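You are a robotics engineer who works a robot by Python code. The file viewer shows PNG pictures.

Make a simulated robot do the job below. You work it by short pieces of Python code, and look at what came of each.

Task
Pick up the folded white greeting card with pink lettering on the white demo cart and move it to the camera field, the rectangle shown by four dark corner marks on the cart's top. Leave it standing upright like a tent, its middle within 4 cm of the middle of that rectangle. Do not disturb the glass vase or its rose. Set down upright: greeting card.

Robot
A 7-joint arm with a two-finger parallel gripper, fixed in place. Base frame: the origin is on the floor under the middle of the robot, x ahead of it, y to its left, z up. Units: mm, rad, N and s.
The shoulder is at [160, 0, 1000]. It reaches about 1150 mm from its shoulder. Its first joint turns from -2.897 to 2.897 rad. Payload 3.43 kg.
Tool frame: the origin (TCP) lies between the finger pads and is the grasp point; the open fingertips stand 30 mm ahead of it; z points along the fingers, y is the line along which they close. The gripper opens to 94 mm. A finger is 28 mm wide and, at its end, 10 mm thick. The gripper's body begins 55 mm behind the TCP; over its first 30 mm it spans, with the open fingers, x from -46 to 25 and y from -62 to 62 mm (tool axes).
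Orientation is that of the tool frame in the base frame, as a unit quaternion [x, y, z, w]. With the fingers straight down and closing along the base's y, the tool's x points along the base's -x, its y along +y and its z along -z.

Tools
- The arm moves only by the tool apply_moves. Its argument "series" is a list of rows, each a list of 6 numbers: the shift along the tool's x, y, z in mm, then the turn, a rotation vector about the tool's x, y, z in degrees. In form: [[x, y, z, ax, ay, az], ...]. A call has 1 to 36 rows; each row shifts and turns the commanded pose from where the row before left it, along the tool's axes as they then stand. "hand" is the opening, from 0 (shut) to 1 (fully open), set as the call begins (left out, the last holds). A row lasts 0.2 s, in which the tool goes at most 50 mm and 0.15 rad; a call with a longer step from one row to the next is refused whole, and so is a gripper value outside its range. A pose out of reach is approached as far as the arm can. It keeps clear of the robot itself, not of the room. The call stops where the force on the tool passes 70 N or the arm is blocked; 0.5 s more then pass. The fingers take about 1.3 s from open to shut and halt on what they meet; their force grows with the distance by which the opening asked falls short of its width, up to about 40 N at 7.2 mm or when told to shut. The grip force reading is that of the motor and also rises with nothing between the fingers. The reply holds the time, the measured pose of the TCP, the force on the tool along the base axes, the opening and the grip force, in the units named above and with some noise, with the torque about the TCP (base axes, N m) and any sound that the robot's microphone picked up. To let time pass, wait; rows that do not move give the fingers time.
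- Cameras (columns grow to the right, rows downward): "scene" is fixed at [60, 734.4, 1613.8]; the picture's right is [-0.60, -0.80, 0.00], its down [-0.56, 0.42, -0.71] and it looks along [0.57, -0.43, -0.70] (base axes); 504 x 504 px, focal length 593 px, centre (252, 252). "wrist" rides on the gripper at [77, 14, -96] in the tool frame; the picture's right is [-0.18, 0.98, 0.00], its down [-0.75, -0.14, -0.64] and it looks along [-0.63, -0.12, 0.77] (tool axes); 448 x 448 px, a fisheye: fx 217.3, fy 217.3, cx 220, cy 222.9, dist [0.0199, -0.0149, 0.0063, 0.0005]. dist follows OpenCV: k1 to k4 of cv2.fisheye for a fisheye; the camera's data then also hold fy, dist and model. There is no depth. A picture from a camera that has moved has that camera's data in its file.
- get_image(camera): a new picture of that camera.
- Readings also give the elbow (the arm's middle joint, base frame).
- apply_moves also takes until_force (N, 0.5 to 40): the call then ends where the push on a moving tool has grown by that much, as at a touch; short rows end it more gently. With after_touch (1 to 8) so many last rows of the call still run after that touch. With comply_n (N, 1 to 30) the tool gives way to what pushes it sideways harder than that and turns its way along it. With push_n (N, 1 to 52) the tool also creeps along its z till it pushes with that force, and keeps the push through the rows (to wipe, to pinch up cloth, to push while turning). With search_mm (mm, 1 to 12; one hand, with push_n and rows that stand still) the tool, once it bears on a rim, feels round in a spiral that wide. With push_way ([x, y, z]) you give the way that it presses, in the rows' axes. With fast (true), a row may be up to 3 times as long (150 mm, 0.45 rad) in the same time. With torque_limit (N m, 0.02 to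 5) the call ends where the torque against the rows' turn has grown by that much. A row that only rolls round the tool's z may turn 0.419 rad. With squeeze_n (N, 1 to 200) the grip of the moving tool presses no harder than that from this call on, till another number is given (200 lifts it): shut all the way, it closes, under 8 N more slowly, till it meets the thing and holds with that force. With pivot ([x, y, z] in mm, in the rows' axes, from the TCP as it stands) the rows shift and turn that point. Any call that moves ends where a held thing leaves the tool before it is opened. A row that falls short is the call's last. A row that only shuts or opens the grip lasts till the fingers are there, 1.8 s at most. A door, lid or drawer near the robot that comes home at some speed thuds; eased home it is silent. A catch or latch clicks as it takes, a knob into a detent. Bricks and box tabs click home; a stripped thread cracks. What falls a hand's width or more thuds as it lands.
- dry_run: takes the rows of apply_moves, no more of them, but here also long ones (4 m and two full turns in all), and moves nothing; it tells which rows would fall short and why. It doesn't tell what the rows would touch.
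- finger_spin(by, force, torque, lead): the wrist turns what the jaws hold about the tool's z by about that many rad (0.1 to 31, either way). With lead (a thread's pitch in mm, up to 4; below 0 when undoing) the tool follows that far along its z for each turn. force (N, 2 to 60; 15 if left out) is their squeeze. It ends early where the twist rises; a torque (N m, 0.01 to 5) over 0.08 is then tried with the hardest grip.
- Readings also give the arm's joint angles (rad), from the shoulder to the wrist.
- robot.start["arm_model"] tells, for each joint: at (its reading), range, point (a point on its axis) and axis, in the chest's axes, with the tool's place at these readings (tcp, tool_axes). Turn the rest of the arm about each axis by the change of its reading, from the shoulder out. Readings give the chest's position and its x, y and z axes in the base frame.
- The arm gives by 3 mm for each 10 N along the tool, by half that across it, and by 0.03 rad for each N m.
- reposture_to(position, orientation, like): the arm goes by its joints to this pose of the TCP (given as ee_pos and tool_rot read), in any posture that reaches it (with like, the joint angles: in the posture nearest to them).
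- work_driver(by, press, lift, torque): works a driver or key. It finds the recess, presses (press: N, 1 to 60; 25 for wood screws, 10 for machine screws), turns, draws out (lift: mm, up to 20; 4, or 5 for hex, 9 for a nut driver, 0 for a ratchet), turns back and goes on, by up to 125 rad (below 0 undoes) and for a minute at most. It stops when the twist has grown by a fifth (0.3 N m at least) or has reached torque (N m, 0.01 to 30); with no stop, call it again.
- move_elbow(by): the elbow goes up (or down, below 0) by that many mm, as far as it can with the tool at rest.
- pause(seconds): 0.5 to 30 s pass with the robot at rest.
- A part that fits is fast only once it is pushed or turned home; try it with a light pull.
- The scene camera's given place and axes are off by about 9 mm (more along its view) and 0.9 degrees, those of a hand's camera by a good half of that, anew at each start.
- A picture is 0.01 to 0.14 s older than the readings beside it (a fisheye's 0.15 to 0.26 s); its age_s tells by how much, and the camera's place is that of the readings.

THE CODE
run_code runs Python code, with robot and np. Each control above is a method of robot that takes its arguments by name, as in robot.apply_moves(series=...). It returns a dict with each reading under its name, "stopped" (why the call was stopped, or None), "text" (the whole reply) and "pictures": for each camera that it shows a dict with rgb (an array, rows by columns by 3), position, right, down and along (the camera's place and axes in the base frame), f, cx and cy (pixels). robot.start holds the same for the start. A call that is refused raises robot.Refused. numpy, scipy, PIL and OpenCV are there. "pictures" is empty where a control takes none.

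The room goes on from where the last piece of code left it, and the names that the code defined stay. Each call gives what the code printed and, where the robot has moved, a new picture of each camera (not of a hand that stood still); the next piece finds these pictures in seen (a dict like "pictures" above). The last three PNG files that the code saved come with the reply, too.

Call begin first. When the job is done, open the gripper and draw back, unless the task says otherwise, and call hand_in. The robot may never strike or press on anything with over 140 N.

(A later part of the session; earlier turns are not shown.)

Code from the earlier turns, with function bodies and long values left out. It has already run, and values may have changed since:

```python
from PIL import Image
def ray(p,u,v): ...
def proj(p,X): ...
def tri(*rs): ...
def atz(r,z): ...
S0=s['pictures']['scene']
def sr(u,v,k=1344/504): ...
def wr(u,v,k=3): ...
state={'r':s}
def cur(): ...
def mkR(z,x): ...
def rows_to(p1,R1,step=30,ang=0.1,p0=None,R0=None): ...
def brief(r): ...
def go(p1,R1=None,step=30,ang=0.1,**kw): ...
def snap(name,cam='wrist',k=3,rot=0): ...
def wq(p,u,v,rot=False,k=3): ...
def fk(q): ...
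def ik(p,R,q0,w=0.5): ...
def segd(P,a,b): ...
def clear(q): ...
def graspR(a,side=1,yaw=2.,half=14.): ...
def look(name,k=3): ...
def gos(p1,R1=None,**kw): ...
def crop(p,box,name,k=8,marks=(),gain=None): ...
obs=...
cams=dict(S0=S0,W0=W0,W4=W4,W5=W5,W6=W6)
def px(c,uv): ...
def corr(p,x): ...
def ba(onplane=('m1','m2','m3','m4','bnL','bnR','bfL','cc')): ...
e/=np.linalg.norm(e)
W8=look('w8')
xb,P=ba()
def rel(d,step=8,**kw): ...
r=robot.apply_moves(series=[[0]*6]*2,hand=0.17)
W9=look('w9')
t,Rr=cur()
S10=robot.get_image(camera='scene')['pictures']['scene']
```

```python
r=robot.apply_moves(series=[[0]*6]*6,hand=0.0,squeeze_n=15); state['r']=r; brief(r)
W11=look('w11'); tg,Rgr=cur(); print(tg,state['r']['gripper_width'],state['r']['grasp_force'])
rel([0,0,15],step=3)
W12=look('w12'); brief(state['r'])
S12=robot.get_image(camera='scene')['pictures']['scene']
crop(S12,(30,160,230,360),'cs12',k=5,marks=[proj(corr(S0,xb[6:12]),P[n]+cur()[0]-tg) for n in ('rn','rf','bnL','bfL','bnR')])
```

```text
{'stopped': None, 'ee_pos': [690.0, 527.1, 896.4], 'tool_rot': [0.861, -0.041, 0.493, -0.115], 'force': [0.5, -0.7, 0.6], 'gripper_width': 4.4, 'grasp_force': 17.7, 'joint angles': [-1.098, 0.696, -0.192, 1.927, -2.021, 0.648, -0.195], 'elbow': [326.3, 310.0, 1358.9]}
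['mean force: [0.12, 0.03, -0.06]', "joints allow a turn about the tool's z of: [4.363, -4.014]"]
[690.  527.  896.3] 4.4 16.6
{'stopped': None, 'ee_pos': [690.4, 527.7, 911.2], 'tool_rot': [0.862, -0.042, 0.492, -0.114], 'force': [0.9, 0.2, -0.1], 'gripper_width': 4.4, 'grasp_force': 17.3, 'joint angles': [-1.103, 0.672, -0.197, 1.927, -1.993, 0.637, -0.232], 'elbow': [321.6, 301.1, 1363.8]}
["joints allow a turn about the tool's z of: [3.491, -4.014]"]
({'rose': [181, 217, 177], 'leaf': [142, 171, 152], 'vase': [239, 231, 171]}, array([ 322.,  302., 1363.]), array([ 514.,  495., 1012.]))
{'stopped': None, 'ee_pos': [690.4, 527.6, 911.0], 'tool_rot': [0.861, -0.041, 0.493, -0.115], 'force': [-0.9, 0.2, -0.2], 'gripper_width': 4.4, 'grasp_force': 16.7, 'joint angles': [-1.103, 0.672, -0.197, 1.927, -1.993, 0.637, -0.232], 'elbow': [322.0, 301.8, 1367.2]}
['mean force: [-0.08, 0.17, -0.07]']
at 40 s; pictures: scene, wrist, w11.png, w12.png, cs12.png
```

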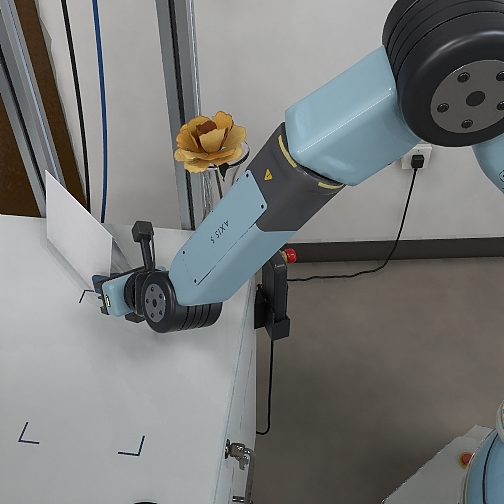

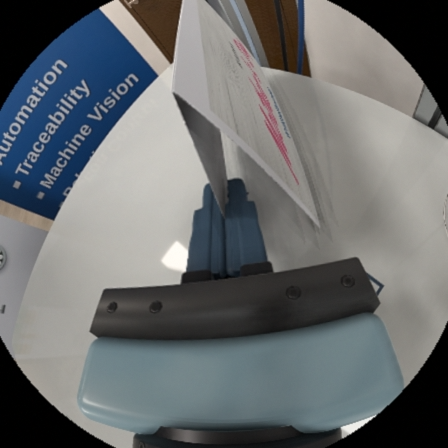

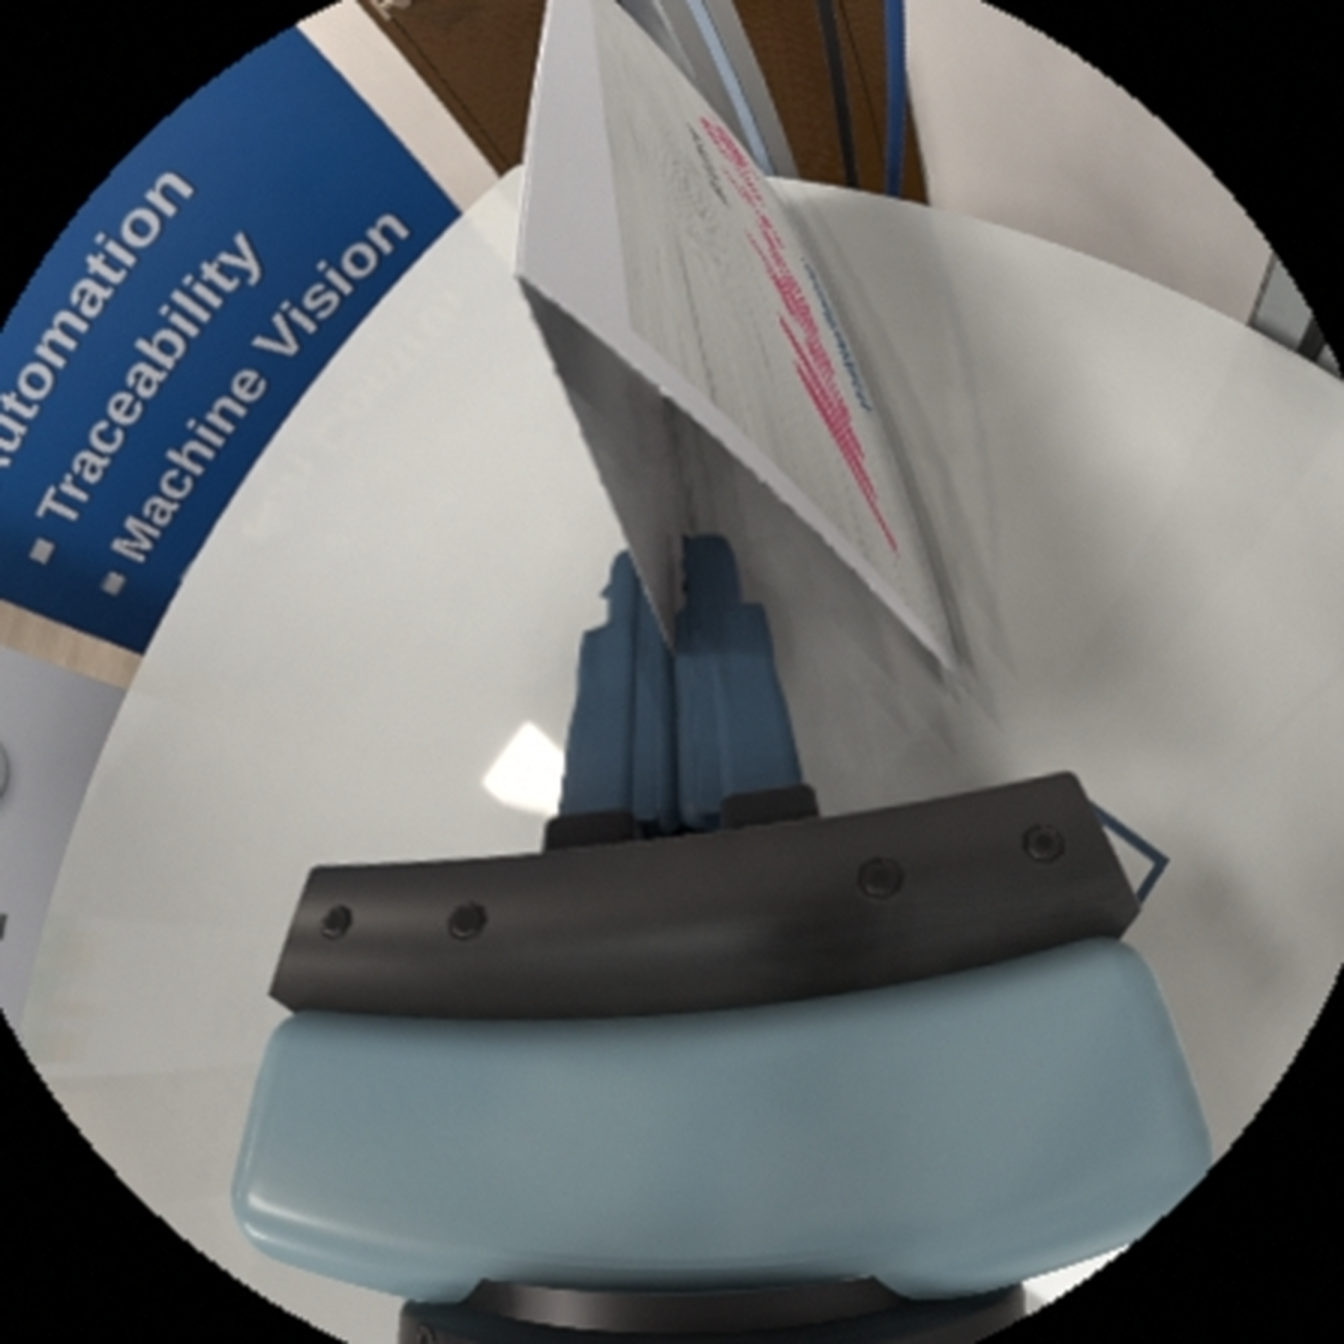

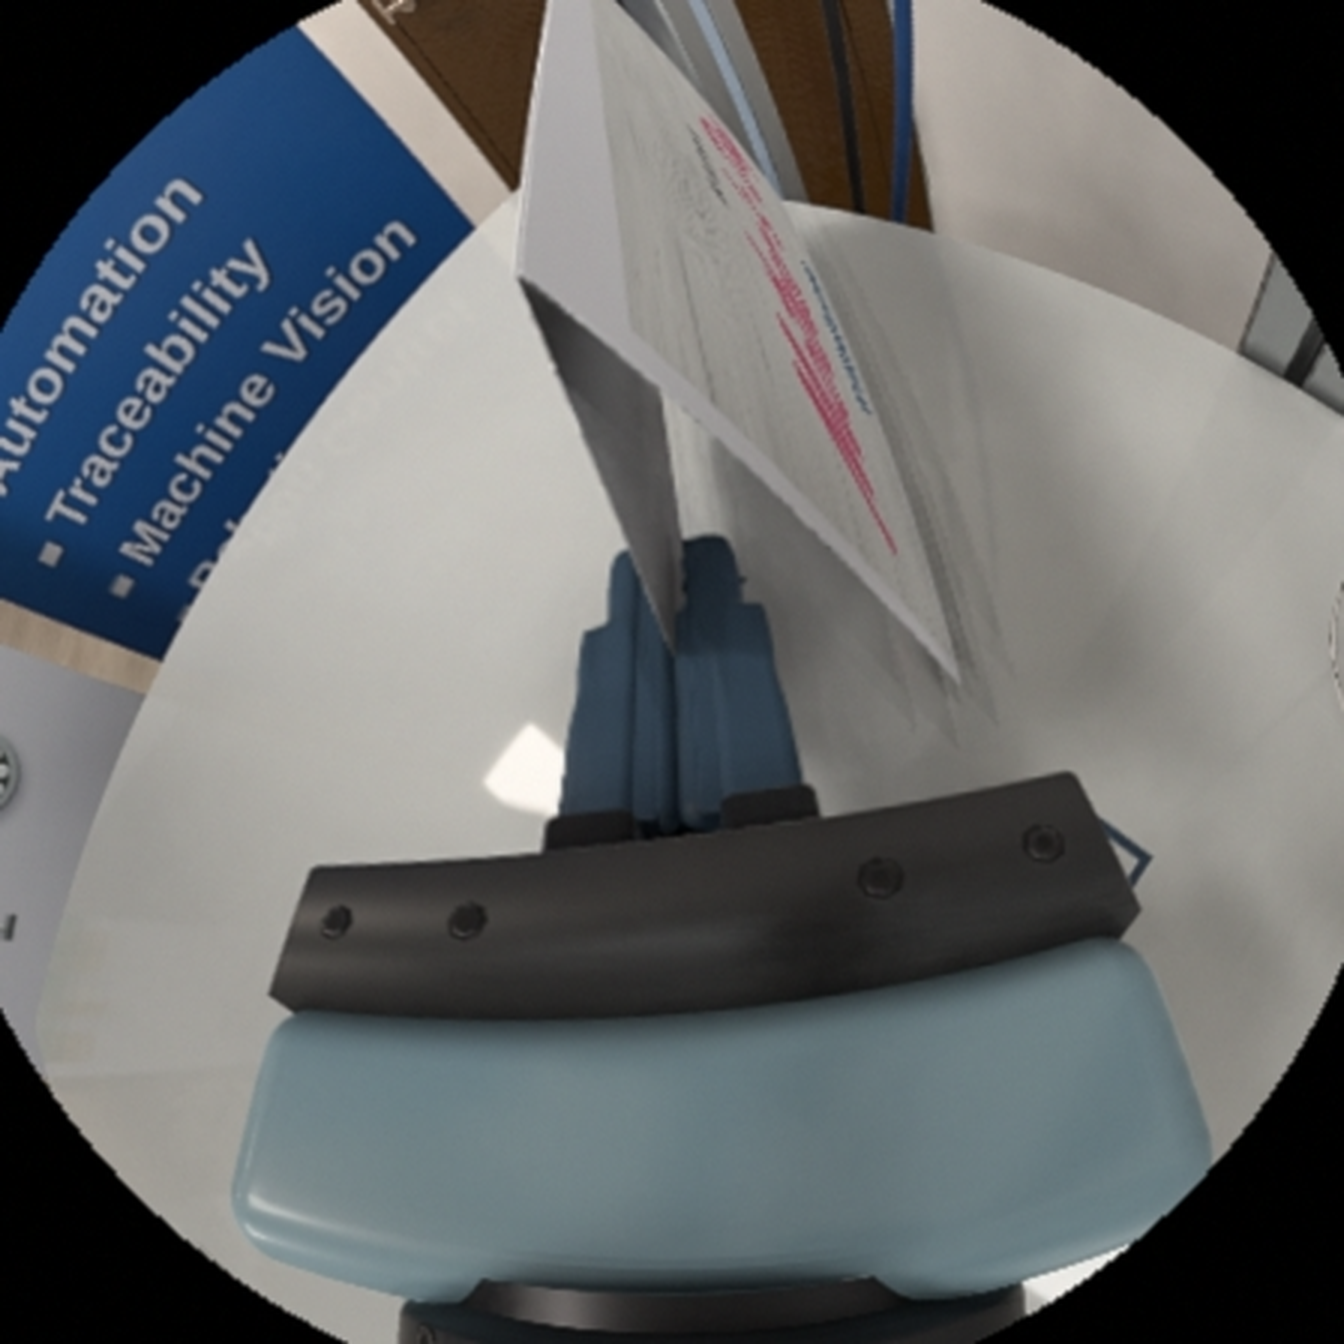

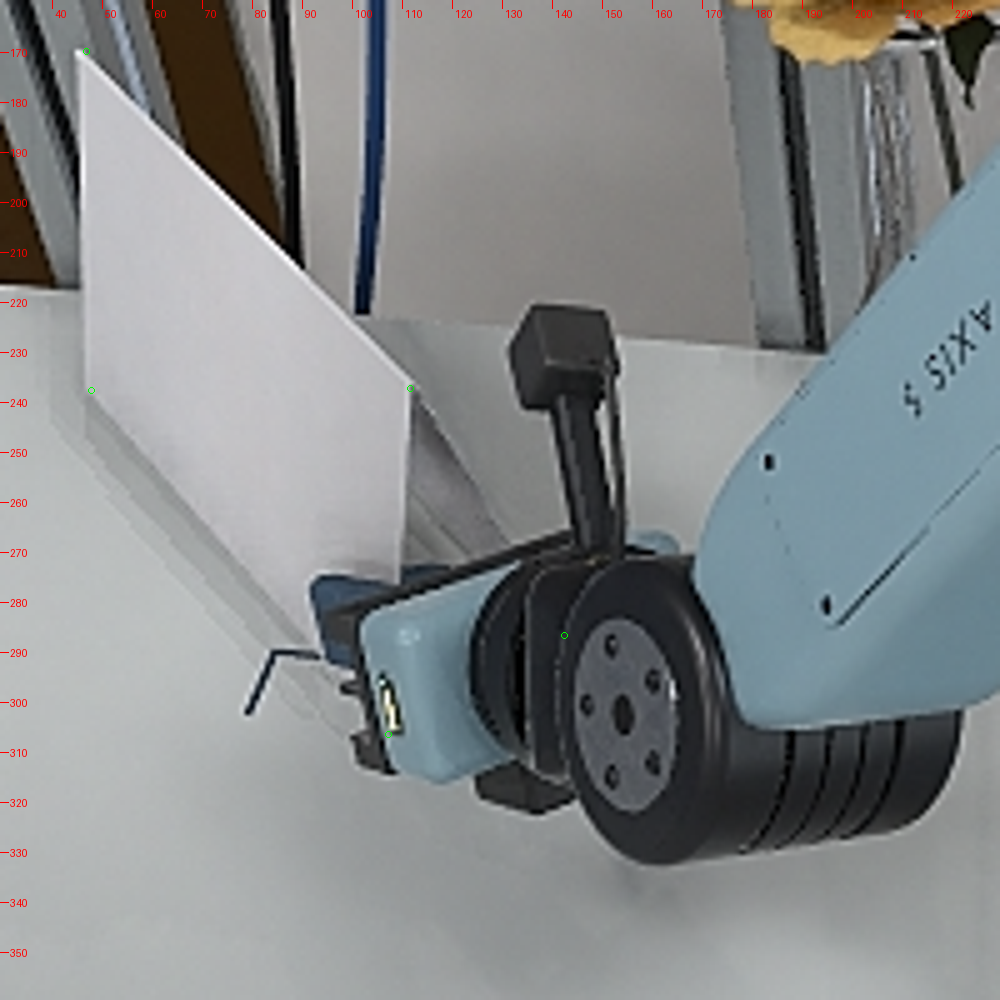

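```python
FC=np.mean([P[n] for n in ('m1','m2','m3','m4')],axis=0)
CC=(P['rn']+P['rf'])/2+np.array([0,1.5,0]); D=FC-CC; D[2]=0; print(FC,CC,D)
tgt=tg+D
rel([-10,4,15],step=5)
d=tgt+[0,0,30]-cur()[0]
print(robot.dry_run(series=rows_to(tgt+[0,0,30],cur()[1]))['text'])
rel(d,step=10)
W13=look('w13'); brief(state['r']); print(tgt,np.degrees((Rgr.inv()*cur()[1]).as_rotvec()))
```

```text
[600.55950838 587.39239279 849.94149876] [797.31775563 510.52726885 983.35997847] [-196.75824725   76.86512394    0.        ]
{'stopped': None, 'ee_pos': [680.4, 533.3, 925.8], 'tool_rot': [0.862, -0.041, 0.492, -0.116], 'force': [-0.1, -0.9, -0.1], 'gripper_width': 4.4, 'grasp_force': 17.5, 'joint angles': [-1.122, 0.648, -0.195, 1.929, -1.946, 0.639, -0.278], 'elbow': [314.0, 295.2, 1374.0]}
["joints allow a turn about the tool's z of: [3.491, -4.014]"]
({'rose': [189, 217, 170], 'leaf': [151, 173, 146], 'vase': [250, 234, 175]}, array([ 312.,  298., 1371.]), array([ 503.,  501., 1026.]))
every row is in reach
{'stopped': None, 'ee_pos': [492.2, 604.8, 923.5], 'tool_rot': [0.862, -0.039, 0.493, -0.116], 'force': [0.7, 0.5, 0.4], 'gripper_width': 4.4, 'grasp_force': 17.2, 'joint angles': [-1.372, 0.625, -0.086, 1.97, -1.637, 0.869, -0.356], 'elbow': [226.2, 319.5, 1376.7]}
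["joints allow a turn about the tool's z of: [3.316, -2.618]"]
({'rose': [355, 349, 284], 'leaf': [323, 305, 244], 'vase': [427, 368, 331]}, array([ 228.,  319., 1378.]), array([ 316.,  572., 1024.]))
{'stopped': None, 'ee_pos': [492.2, 605.3, 923.7], 'tool_rot': [0.862, -0.039, 0.493, -0.116], 'force': [-0.8, 0.5, -0.2], 'gripper_width': 4.4, 'grasp_force': 17.9, 'joint angles': [-1.372, 0.625, -0.084, 1.969, -1.635, 0.867, -0.358], 'elbow': [226.2, 319.5, 1376.7]}
['mean force: [0.11, -0.14, -0.11]']
[493.24175275 603.86512394 896.3       ] [ 0.1984385  -0.08753292 -0.14550629]
at 47 s; pictures: scene, wrist, w13.png
```

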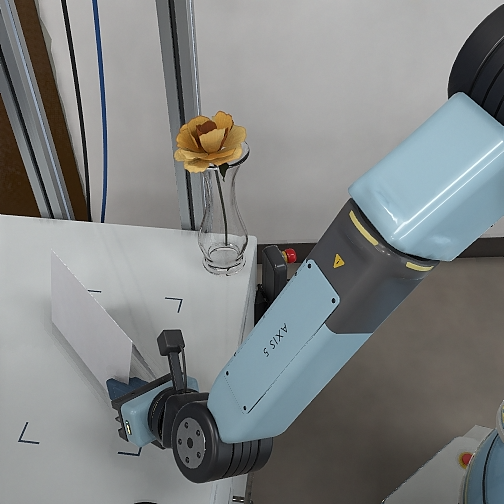

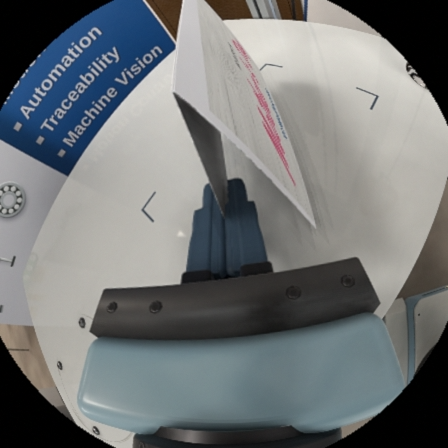

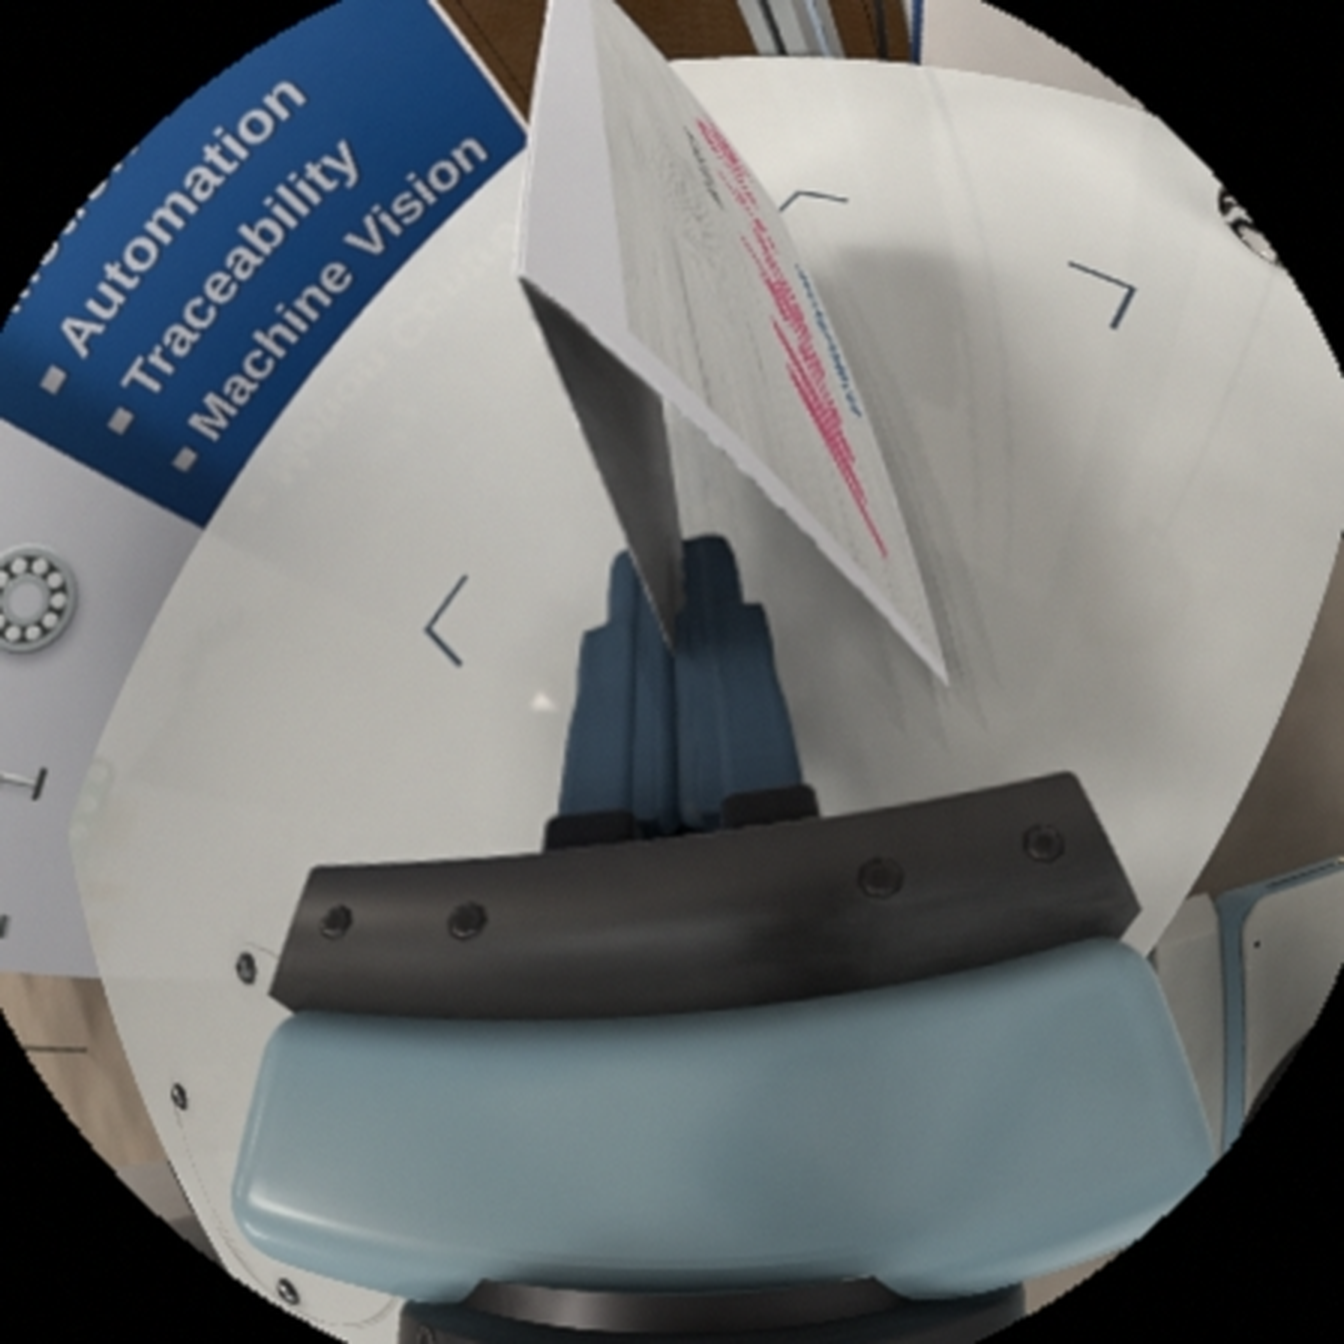

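```python
rel([0.5,-0.5,-21],step=5,until_force=3)
dz=tg[2]-cur()[0][2]; print(dz)
rel([0,0,dz-0.3],step=1.2,until_force=1.5)
W14=look('w14'); brief(state['r'])
S14=robot.get_image(camera='scene')['pictures']['scene']
crop(S14,(10,240,230,470),'cs14',k=5,marks=[proj(corr(S0,xb[6:12]),P[n]+D) for n in ('rn','rf','bnL','bfL','bnR')])
```

```text
{'stopped': None, 'ee_pos': [491.8, 603.0, 902.1], 'tool_rot': [0.861, -0.041, 0.493, -0.114], 'force': [0.1, 0.6, -0.6], 'gripper_width': 4.4, 'grasp_force': 17.5, 'joint angles': [-1.372, 0.658, -0.086, 1.974, -1.665, 0.871, -0.309], 'elbow': [231.5, 329.8, 1368.3]}
["joints allow a turn about the tool's z of: [3.316, -2.618]"]
({'rose': [356, 361, 292], 'leaf': [323, 316, 251], 'vase': [427, 377, 334]}, array([ 230.,  331., 1367.]), array([ 316.,  571., 1004.]))
-5.800000000000068
{'stopped': None, 'ee_pos': [492.3, 604.4, 896.8], 'tool_rot': [0.861, -0.041, 0.493, -0.115], 'force': [-0.5, 0.2, -0.2], 'gripper_width': 4.4, 'grasp_force': 17.7, 'joint angles': [-1.372, 0.668, -0.086, 1.974, -1.674, 0.871, -0.295], 'elbow': [230.6, 337.2, 1362.2]}
["joints allow a turn about the tool's z of: [3.316, -2.618]"]
({'rose': [356, 365, 295], 'leaf': [323, 319, 253], 'vase': [427, 380, 336]}, array([ 231.,  335., 1364.]), array([316., 571., 998.]))
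{'stopped': None, 'ee_pos': [492.3, 604.4, 896.8], 'tool_rot': [0.861, -0.041, 0.493, -0.115], 'force': [0.4, 0.4, 0.5], 'gripper_width': 4.4, 'grasp_force': 17.5, 'joint angles': [-1.372, 0.668, -0.086, 1.974, -1.674, 0.871, -0.295], 'elbow': [230.6, 337.2, 1362.2]}
['mean force: [-0.29, 0.13, 0.36]']
at 51 s; pictures: scene, wrist, w14.png, cs14.png
```

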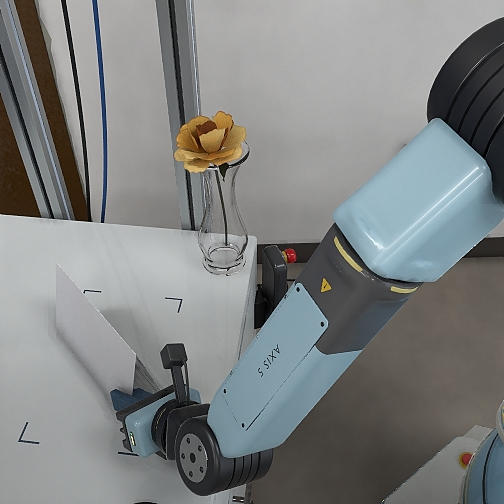

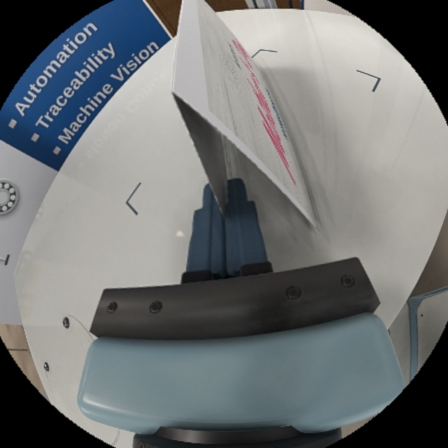

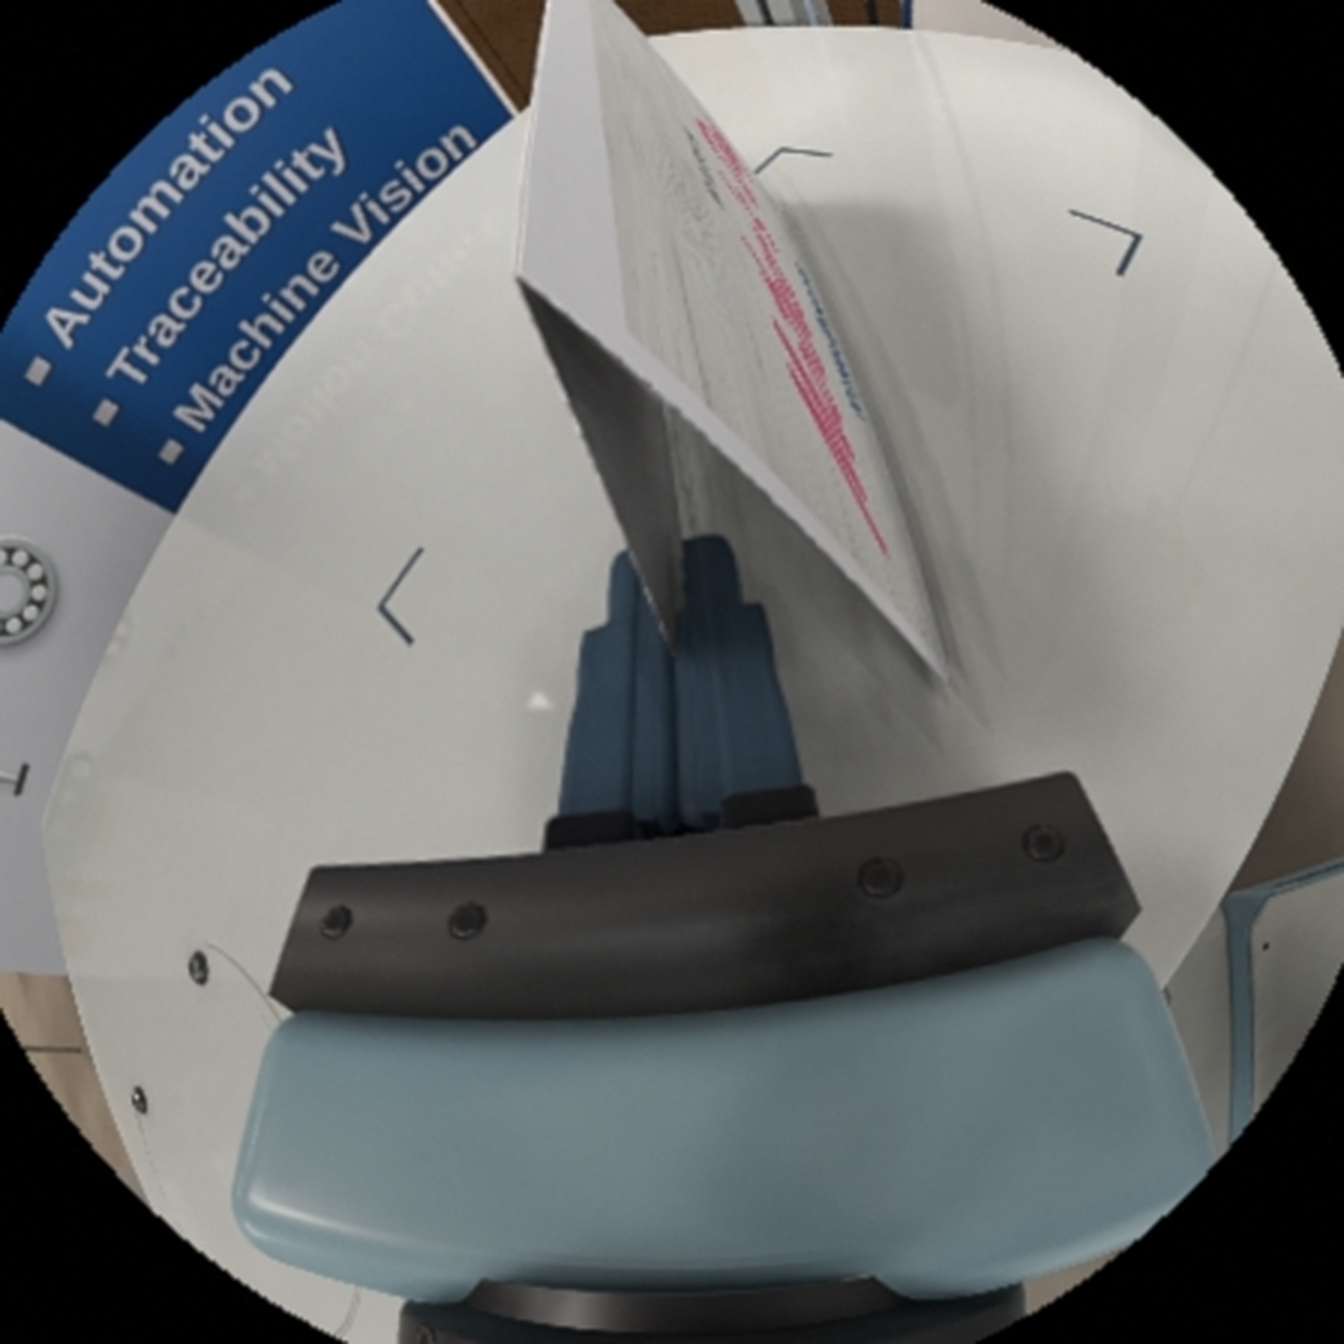

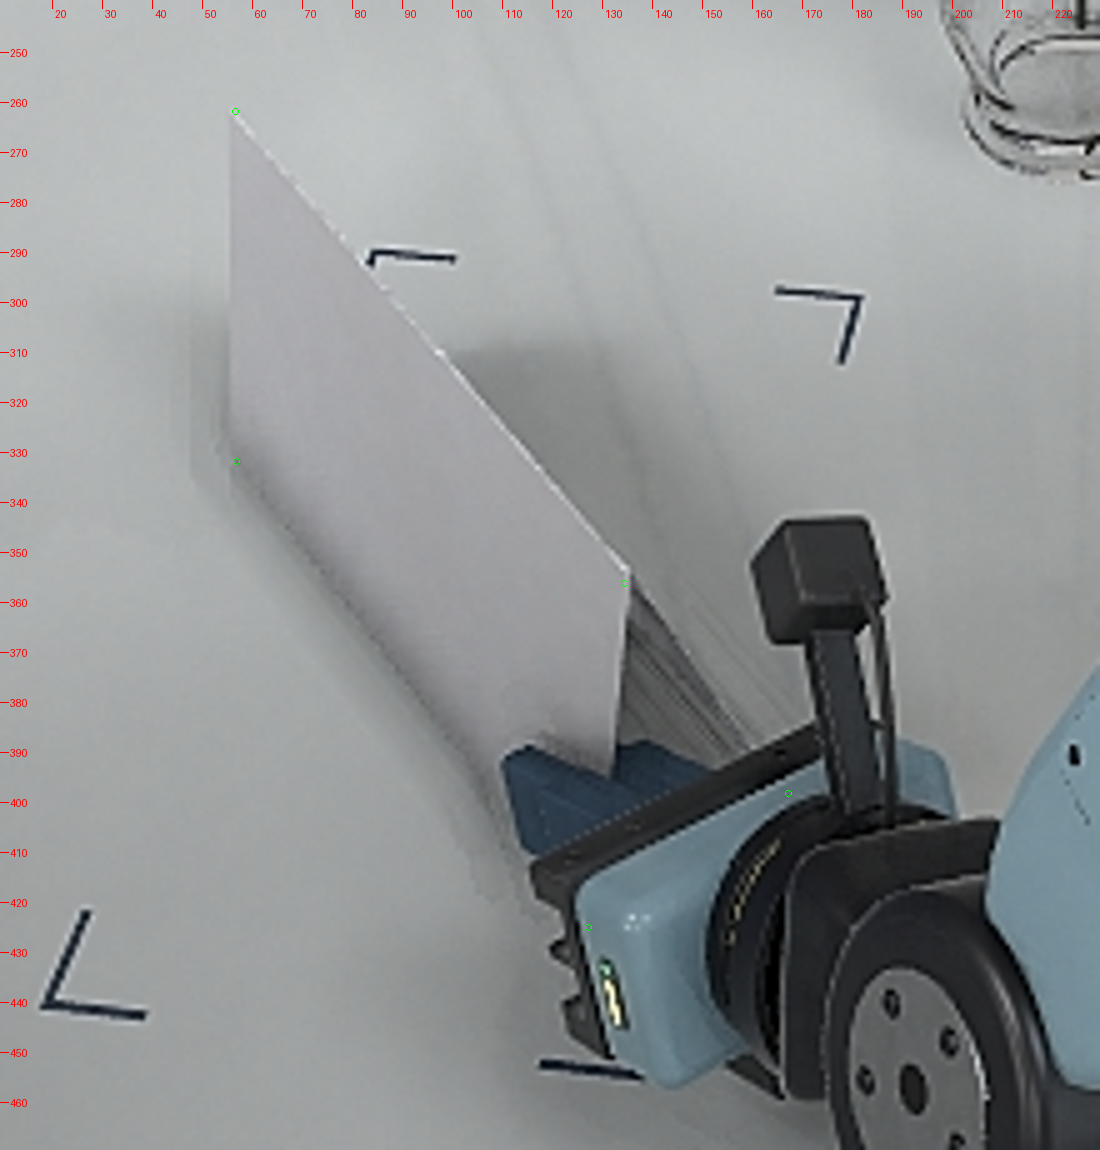

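```python
r=robot.apply_moves(series=[[0]*6]*5,hand=0.17); state['r']=r; brief(r)
W15=look('w15'); brief(state['r'])
```

```text
{'stopped': None, 'ee_pos': [492.7, 604.5, 897.1], 'tool_rot': [0.861, -0.041, 0.493, -0.115], 'force': [-0.5, -0.2, 0.0], 'gripper_width': 16.3, 'grasp_force': 0.0, 'joint angles': [-1.37, 0.668, -0.086, 1.972, -1.674, 0.869, -0.297], 'elbow': [230.5, 333.4, 1364.3]}
['mean force: [0.15, 0.02, 0.06]', "joints allow a turn about the tool's z of: [3.316, -2.618]"]
{'stopped': None, 'ee_pos': [492.7, 604.5, 897.1], 'tool_rot': [0.861, -0.041, 0.493, -0.115], 'force': [0.1, 0.7, 0.4], 'gripper_width': 16.3, 'grasp_force': 0.1, 'joint angles': [-1.37, 0.668, -0.086, 1.972, -1.674, 0.869, -0.297], 'elbow': [230.5, 333.4, 1364.3]}
['mean force: [0.03, -0.08, -0.13]']
at 53 s; pictures: scene, wrist, w15.png
```

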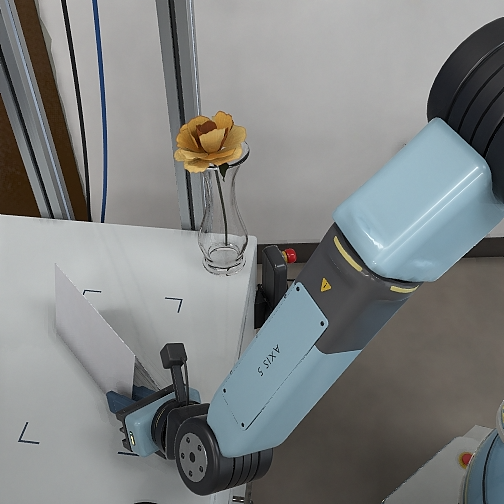

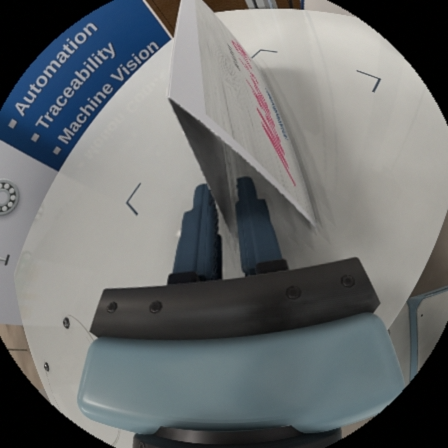

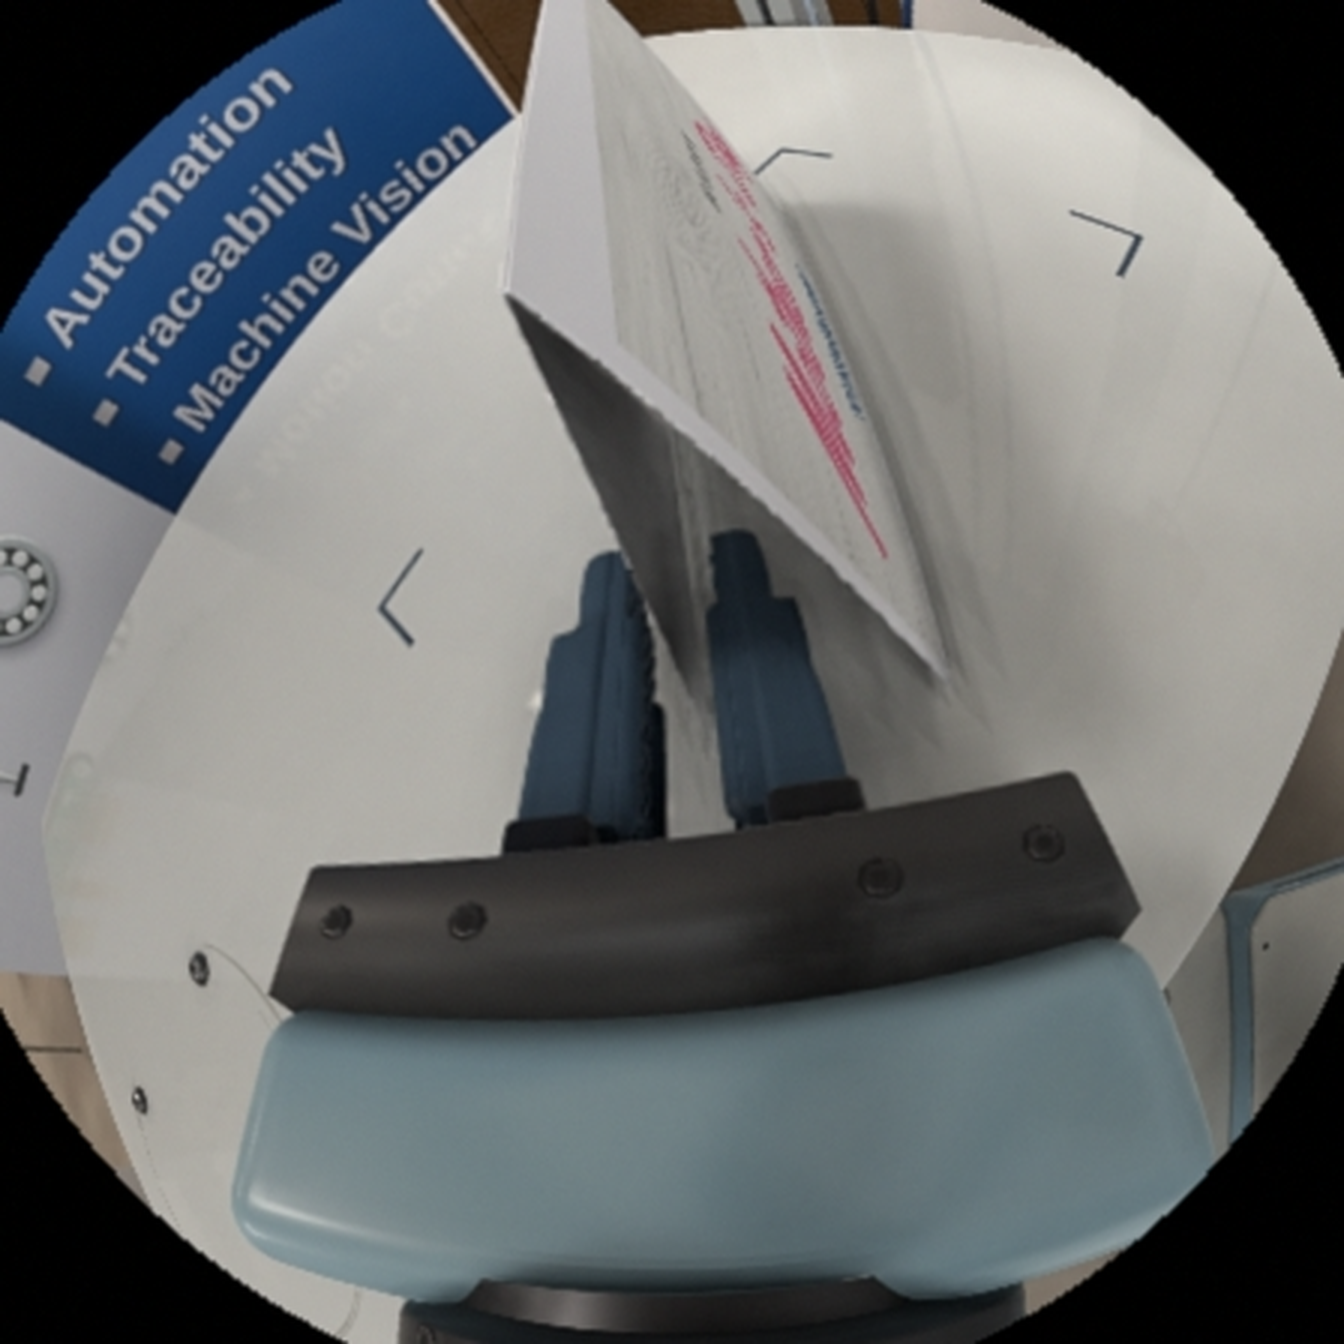

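```python
z=cur()[1].apply([0,0,1]); 
d=-50*(z+e)/np.linalg.norm(z+e)
print(robot.dry_run(series=rows_to(cur()[0]+d-30*z,cur()[1]))['text'])
rel(d,step=4,until_force=4)
rel(-30*z,step=8,until_force=6)
W16=look('w16'); brief(state['r'])
```

```text
every row is in reach
{'stopped': None, 'ee_pos': [444.8, 599.7, 909.4], 'tool_rot': [0.861, -0.041, 0.493, -0.115], 'force': [-0.1, 0.1, -0.2], 'gripper_width': 16.3, 'grasp_force': 0.1, 'joint angles': [-1.438, 0.63, -0.07, 2.012, -1.606, 0.918, -0.304], 'elbow': [206.4, 323.2, 1379.5]}
["joints allow a turn about the tool's z of: [3.316, -2.618]"]
({'rose': [391, 378, 318], 'leaf': [359, 331, 275], 'vase': [463, 398, 365]}, array([ 206.,  325., 1377.]), array([ 268.,  567., 1010.]))
{'stopped': None, 'ee_pos': [419.1, 594.7, 922.9], 'tool_rot': [0.861, -0.041, 0.493, -0.115], 'force': [-0.2, 0.2, -0.1], 'gripper_width': 16.3, 'grasp_force': 0.0, 'joint angles': [-1.464, 0.592, -0.051, 2.037, -1.566, 0.949, -0.321], 'elbow': [196.5, 312.4, 1388.8]}
["joints allow a turn about the tool's z of: [3.316, -2.618]"]
({'rose': [408, 377, 326], 'leaf': [377, 330, 285], 'vase': [481, 403, 379]}, array([ 195.,  312., 1389.]), array([ 244.,  561., 1025.]))
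{'stopped': None, 'ee_pos': [418.8, 594.7, 922.7], 'tool_rot': [0.861, -0.041, 0.493, -0.115], 'force': [0.0, 0.6, -0.2], 'gripper_width': 16.3, 'grasp_force': 0.1, 'joint angles': [-1.466, 0.592, -0.051, 2.037, -1.564, 0.949, -0.321], 'elbow': [194.1, 311.3, 1387.2]}
['mean force: [-0.06, 0.07, 0.13]']
at 58 s; pictures: scene, wrist, w16.png
```

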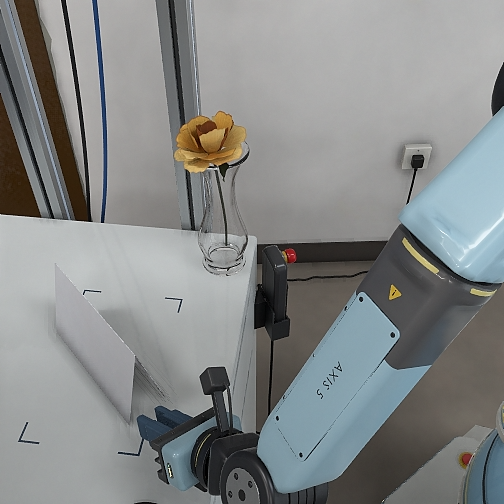

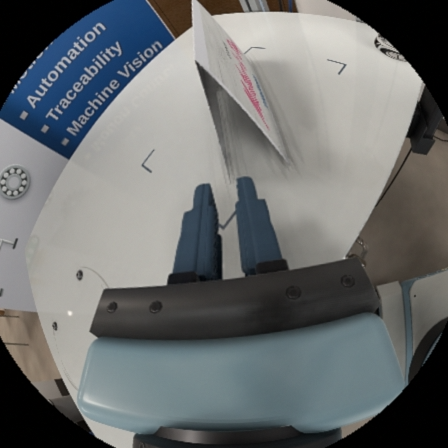

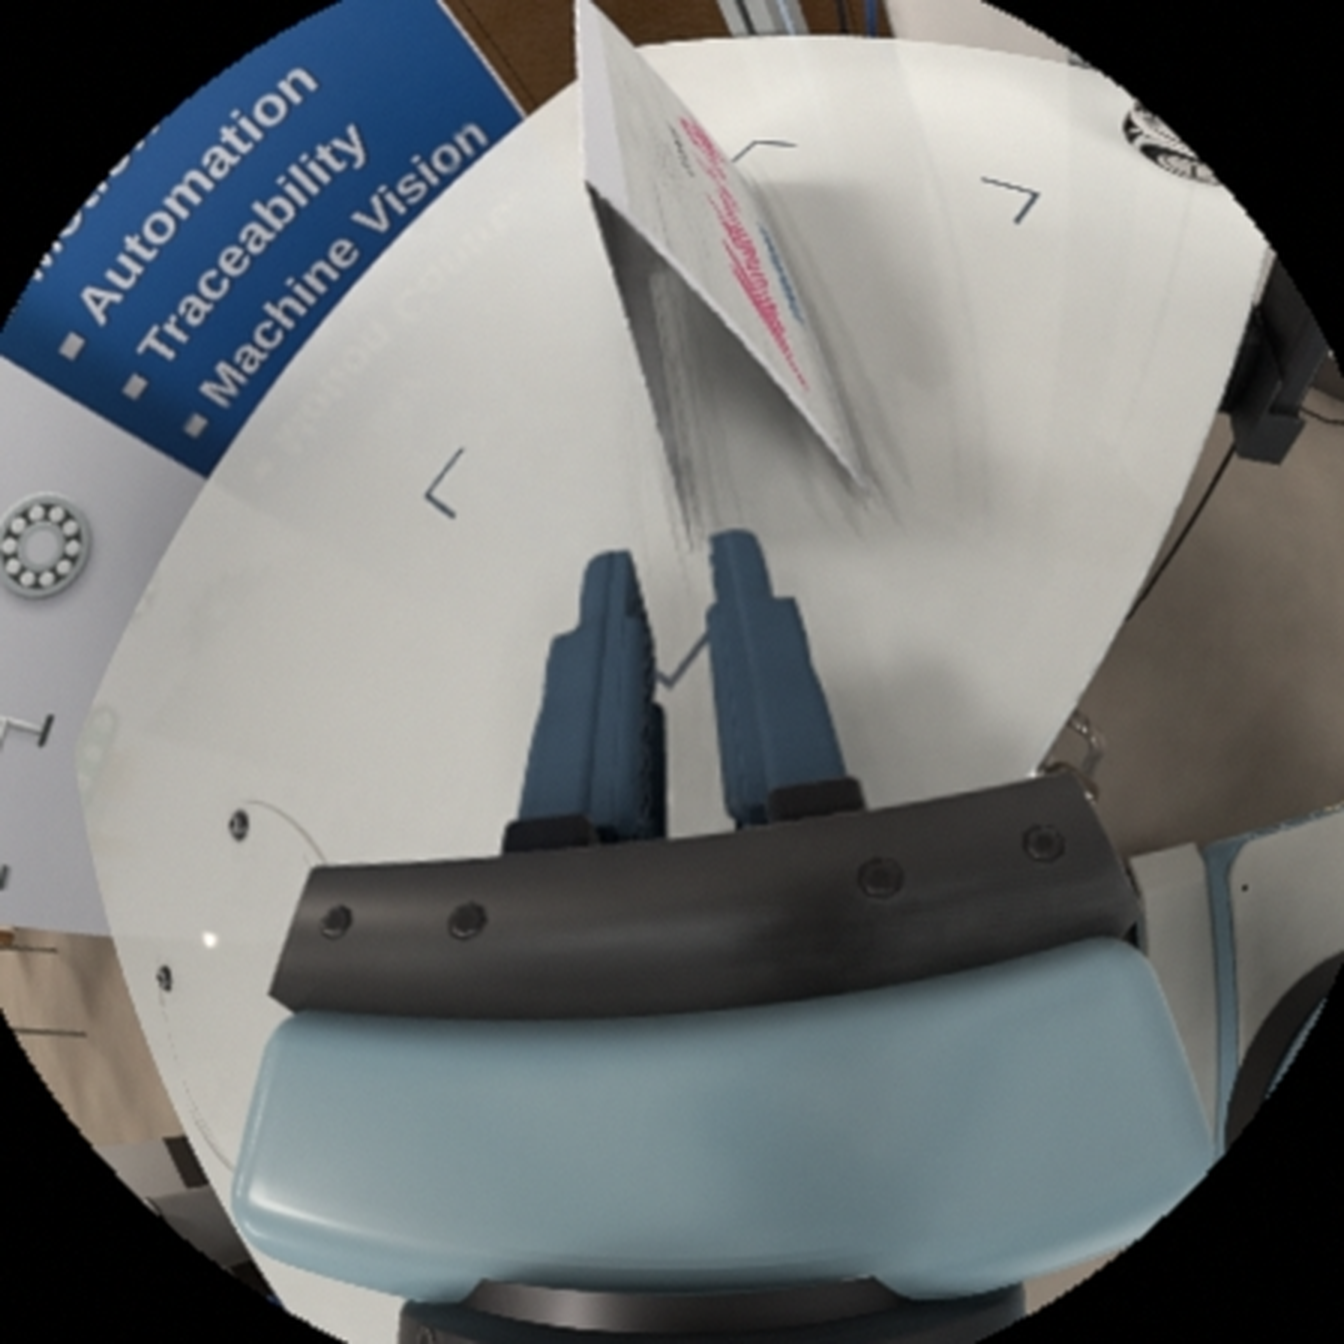

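```python
gos([385,570,1120],None,step=20)
r=robot.apply_moves(series=[[0]*6]*3,hand=1.0); state['r']=r
r=robot.pause(seconds=5); state['r']=r; brief(r)
W17=look('w17')
S17=snap('s17','scene',k=1344/504)
a=np.abs(S17['rgb'][105:285,170:256].astype(float)-S0['rgb'][105:285,170:256]); print('vase region diff',a.mean())
both=np.hstack([S0['rgb'][100:290,165:265],S17['rgb'][100:290,165:265]])
Image.fromarray(both).resize((1000,950),Image.BICUBIC).save('vase.png')
```

```text
{'stopped': None, 'ee_pos': [382.7, 569.2, 1120.6], 'tool_rot': [0.862, -0.041, 0.492, -0.115], 'force': [0.0, 0.2, 0.1], 'gripper_width': 16.3, 'grasp_force': 0.1, 'joint angles': [-1.461, 0.262, 0.026, 1.998, -1.309, 1.066, -0.744], 'elbow': [177.9, 169.0, 1469.1]}
["joints allow a turn about the tool's z of: [3.665, -2.269]"]
({'rose': [446, 312, 330], 'leaf': [428, 283, 316], 'vase': [532, 385, 421]}, array([ 177.,  170., 1469.]), array([ 207.,  537., 1221.]))
{'stopped': None, 'ee_pos': [382.4, 569.4, 1121.0], 'tool_rot': [0.862, -0.04, 0.492, -0.115], 'force': [-0.5, 0.6, 0.0], 'gripper_width': 94.1, 'grasp_force': 0.0, 'joint angles': [-1.461, 0.262, 0.028, 1.997, -1.307, 1.066, -0.745], 'elbow': [177.9, 169.0, 1469.1]}
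['mean force: [0.16, 0.21, -0.05]']
vase region diff 8.829048234280792
at 69 s; pictures: scene, wrist, w17.png, s17.png, vase.png
```

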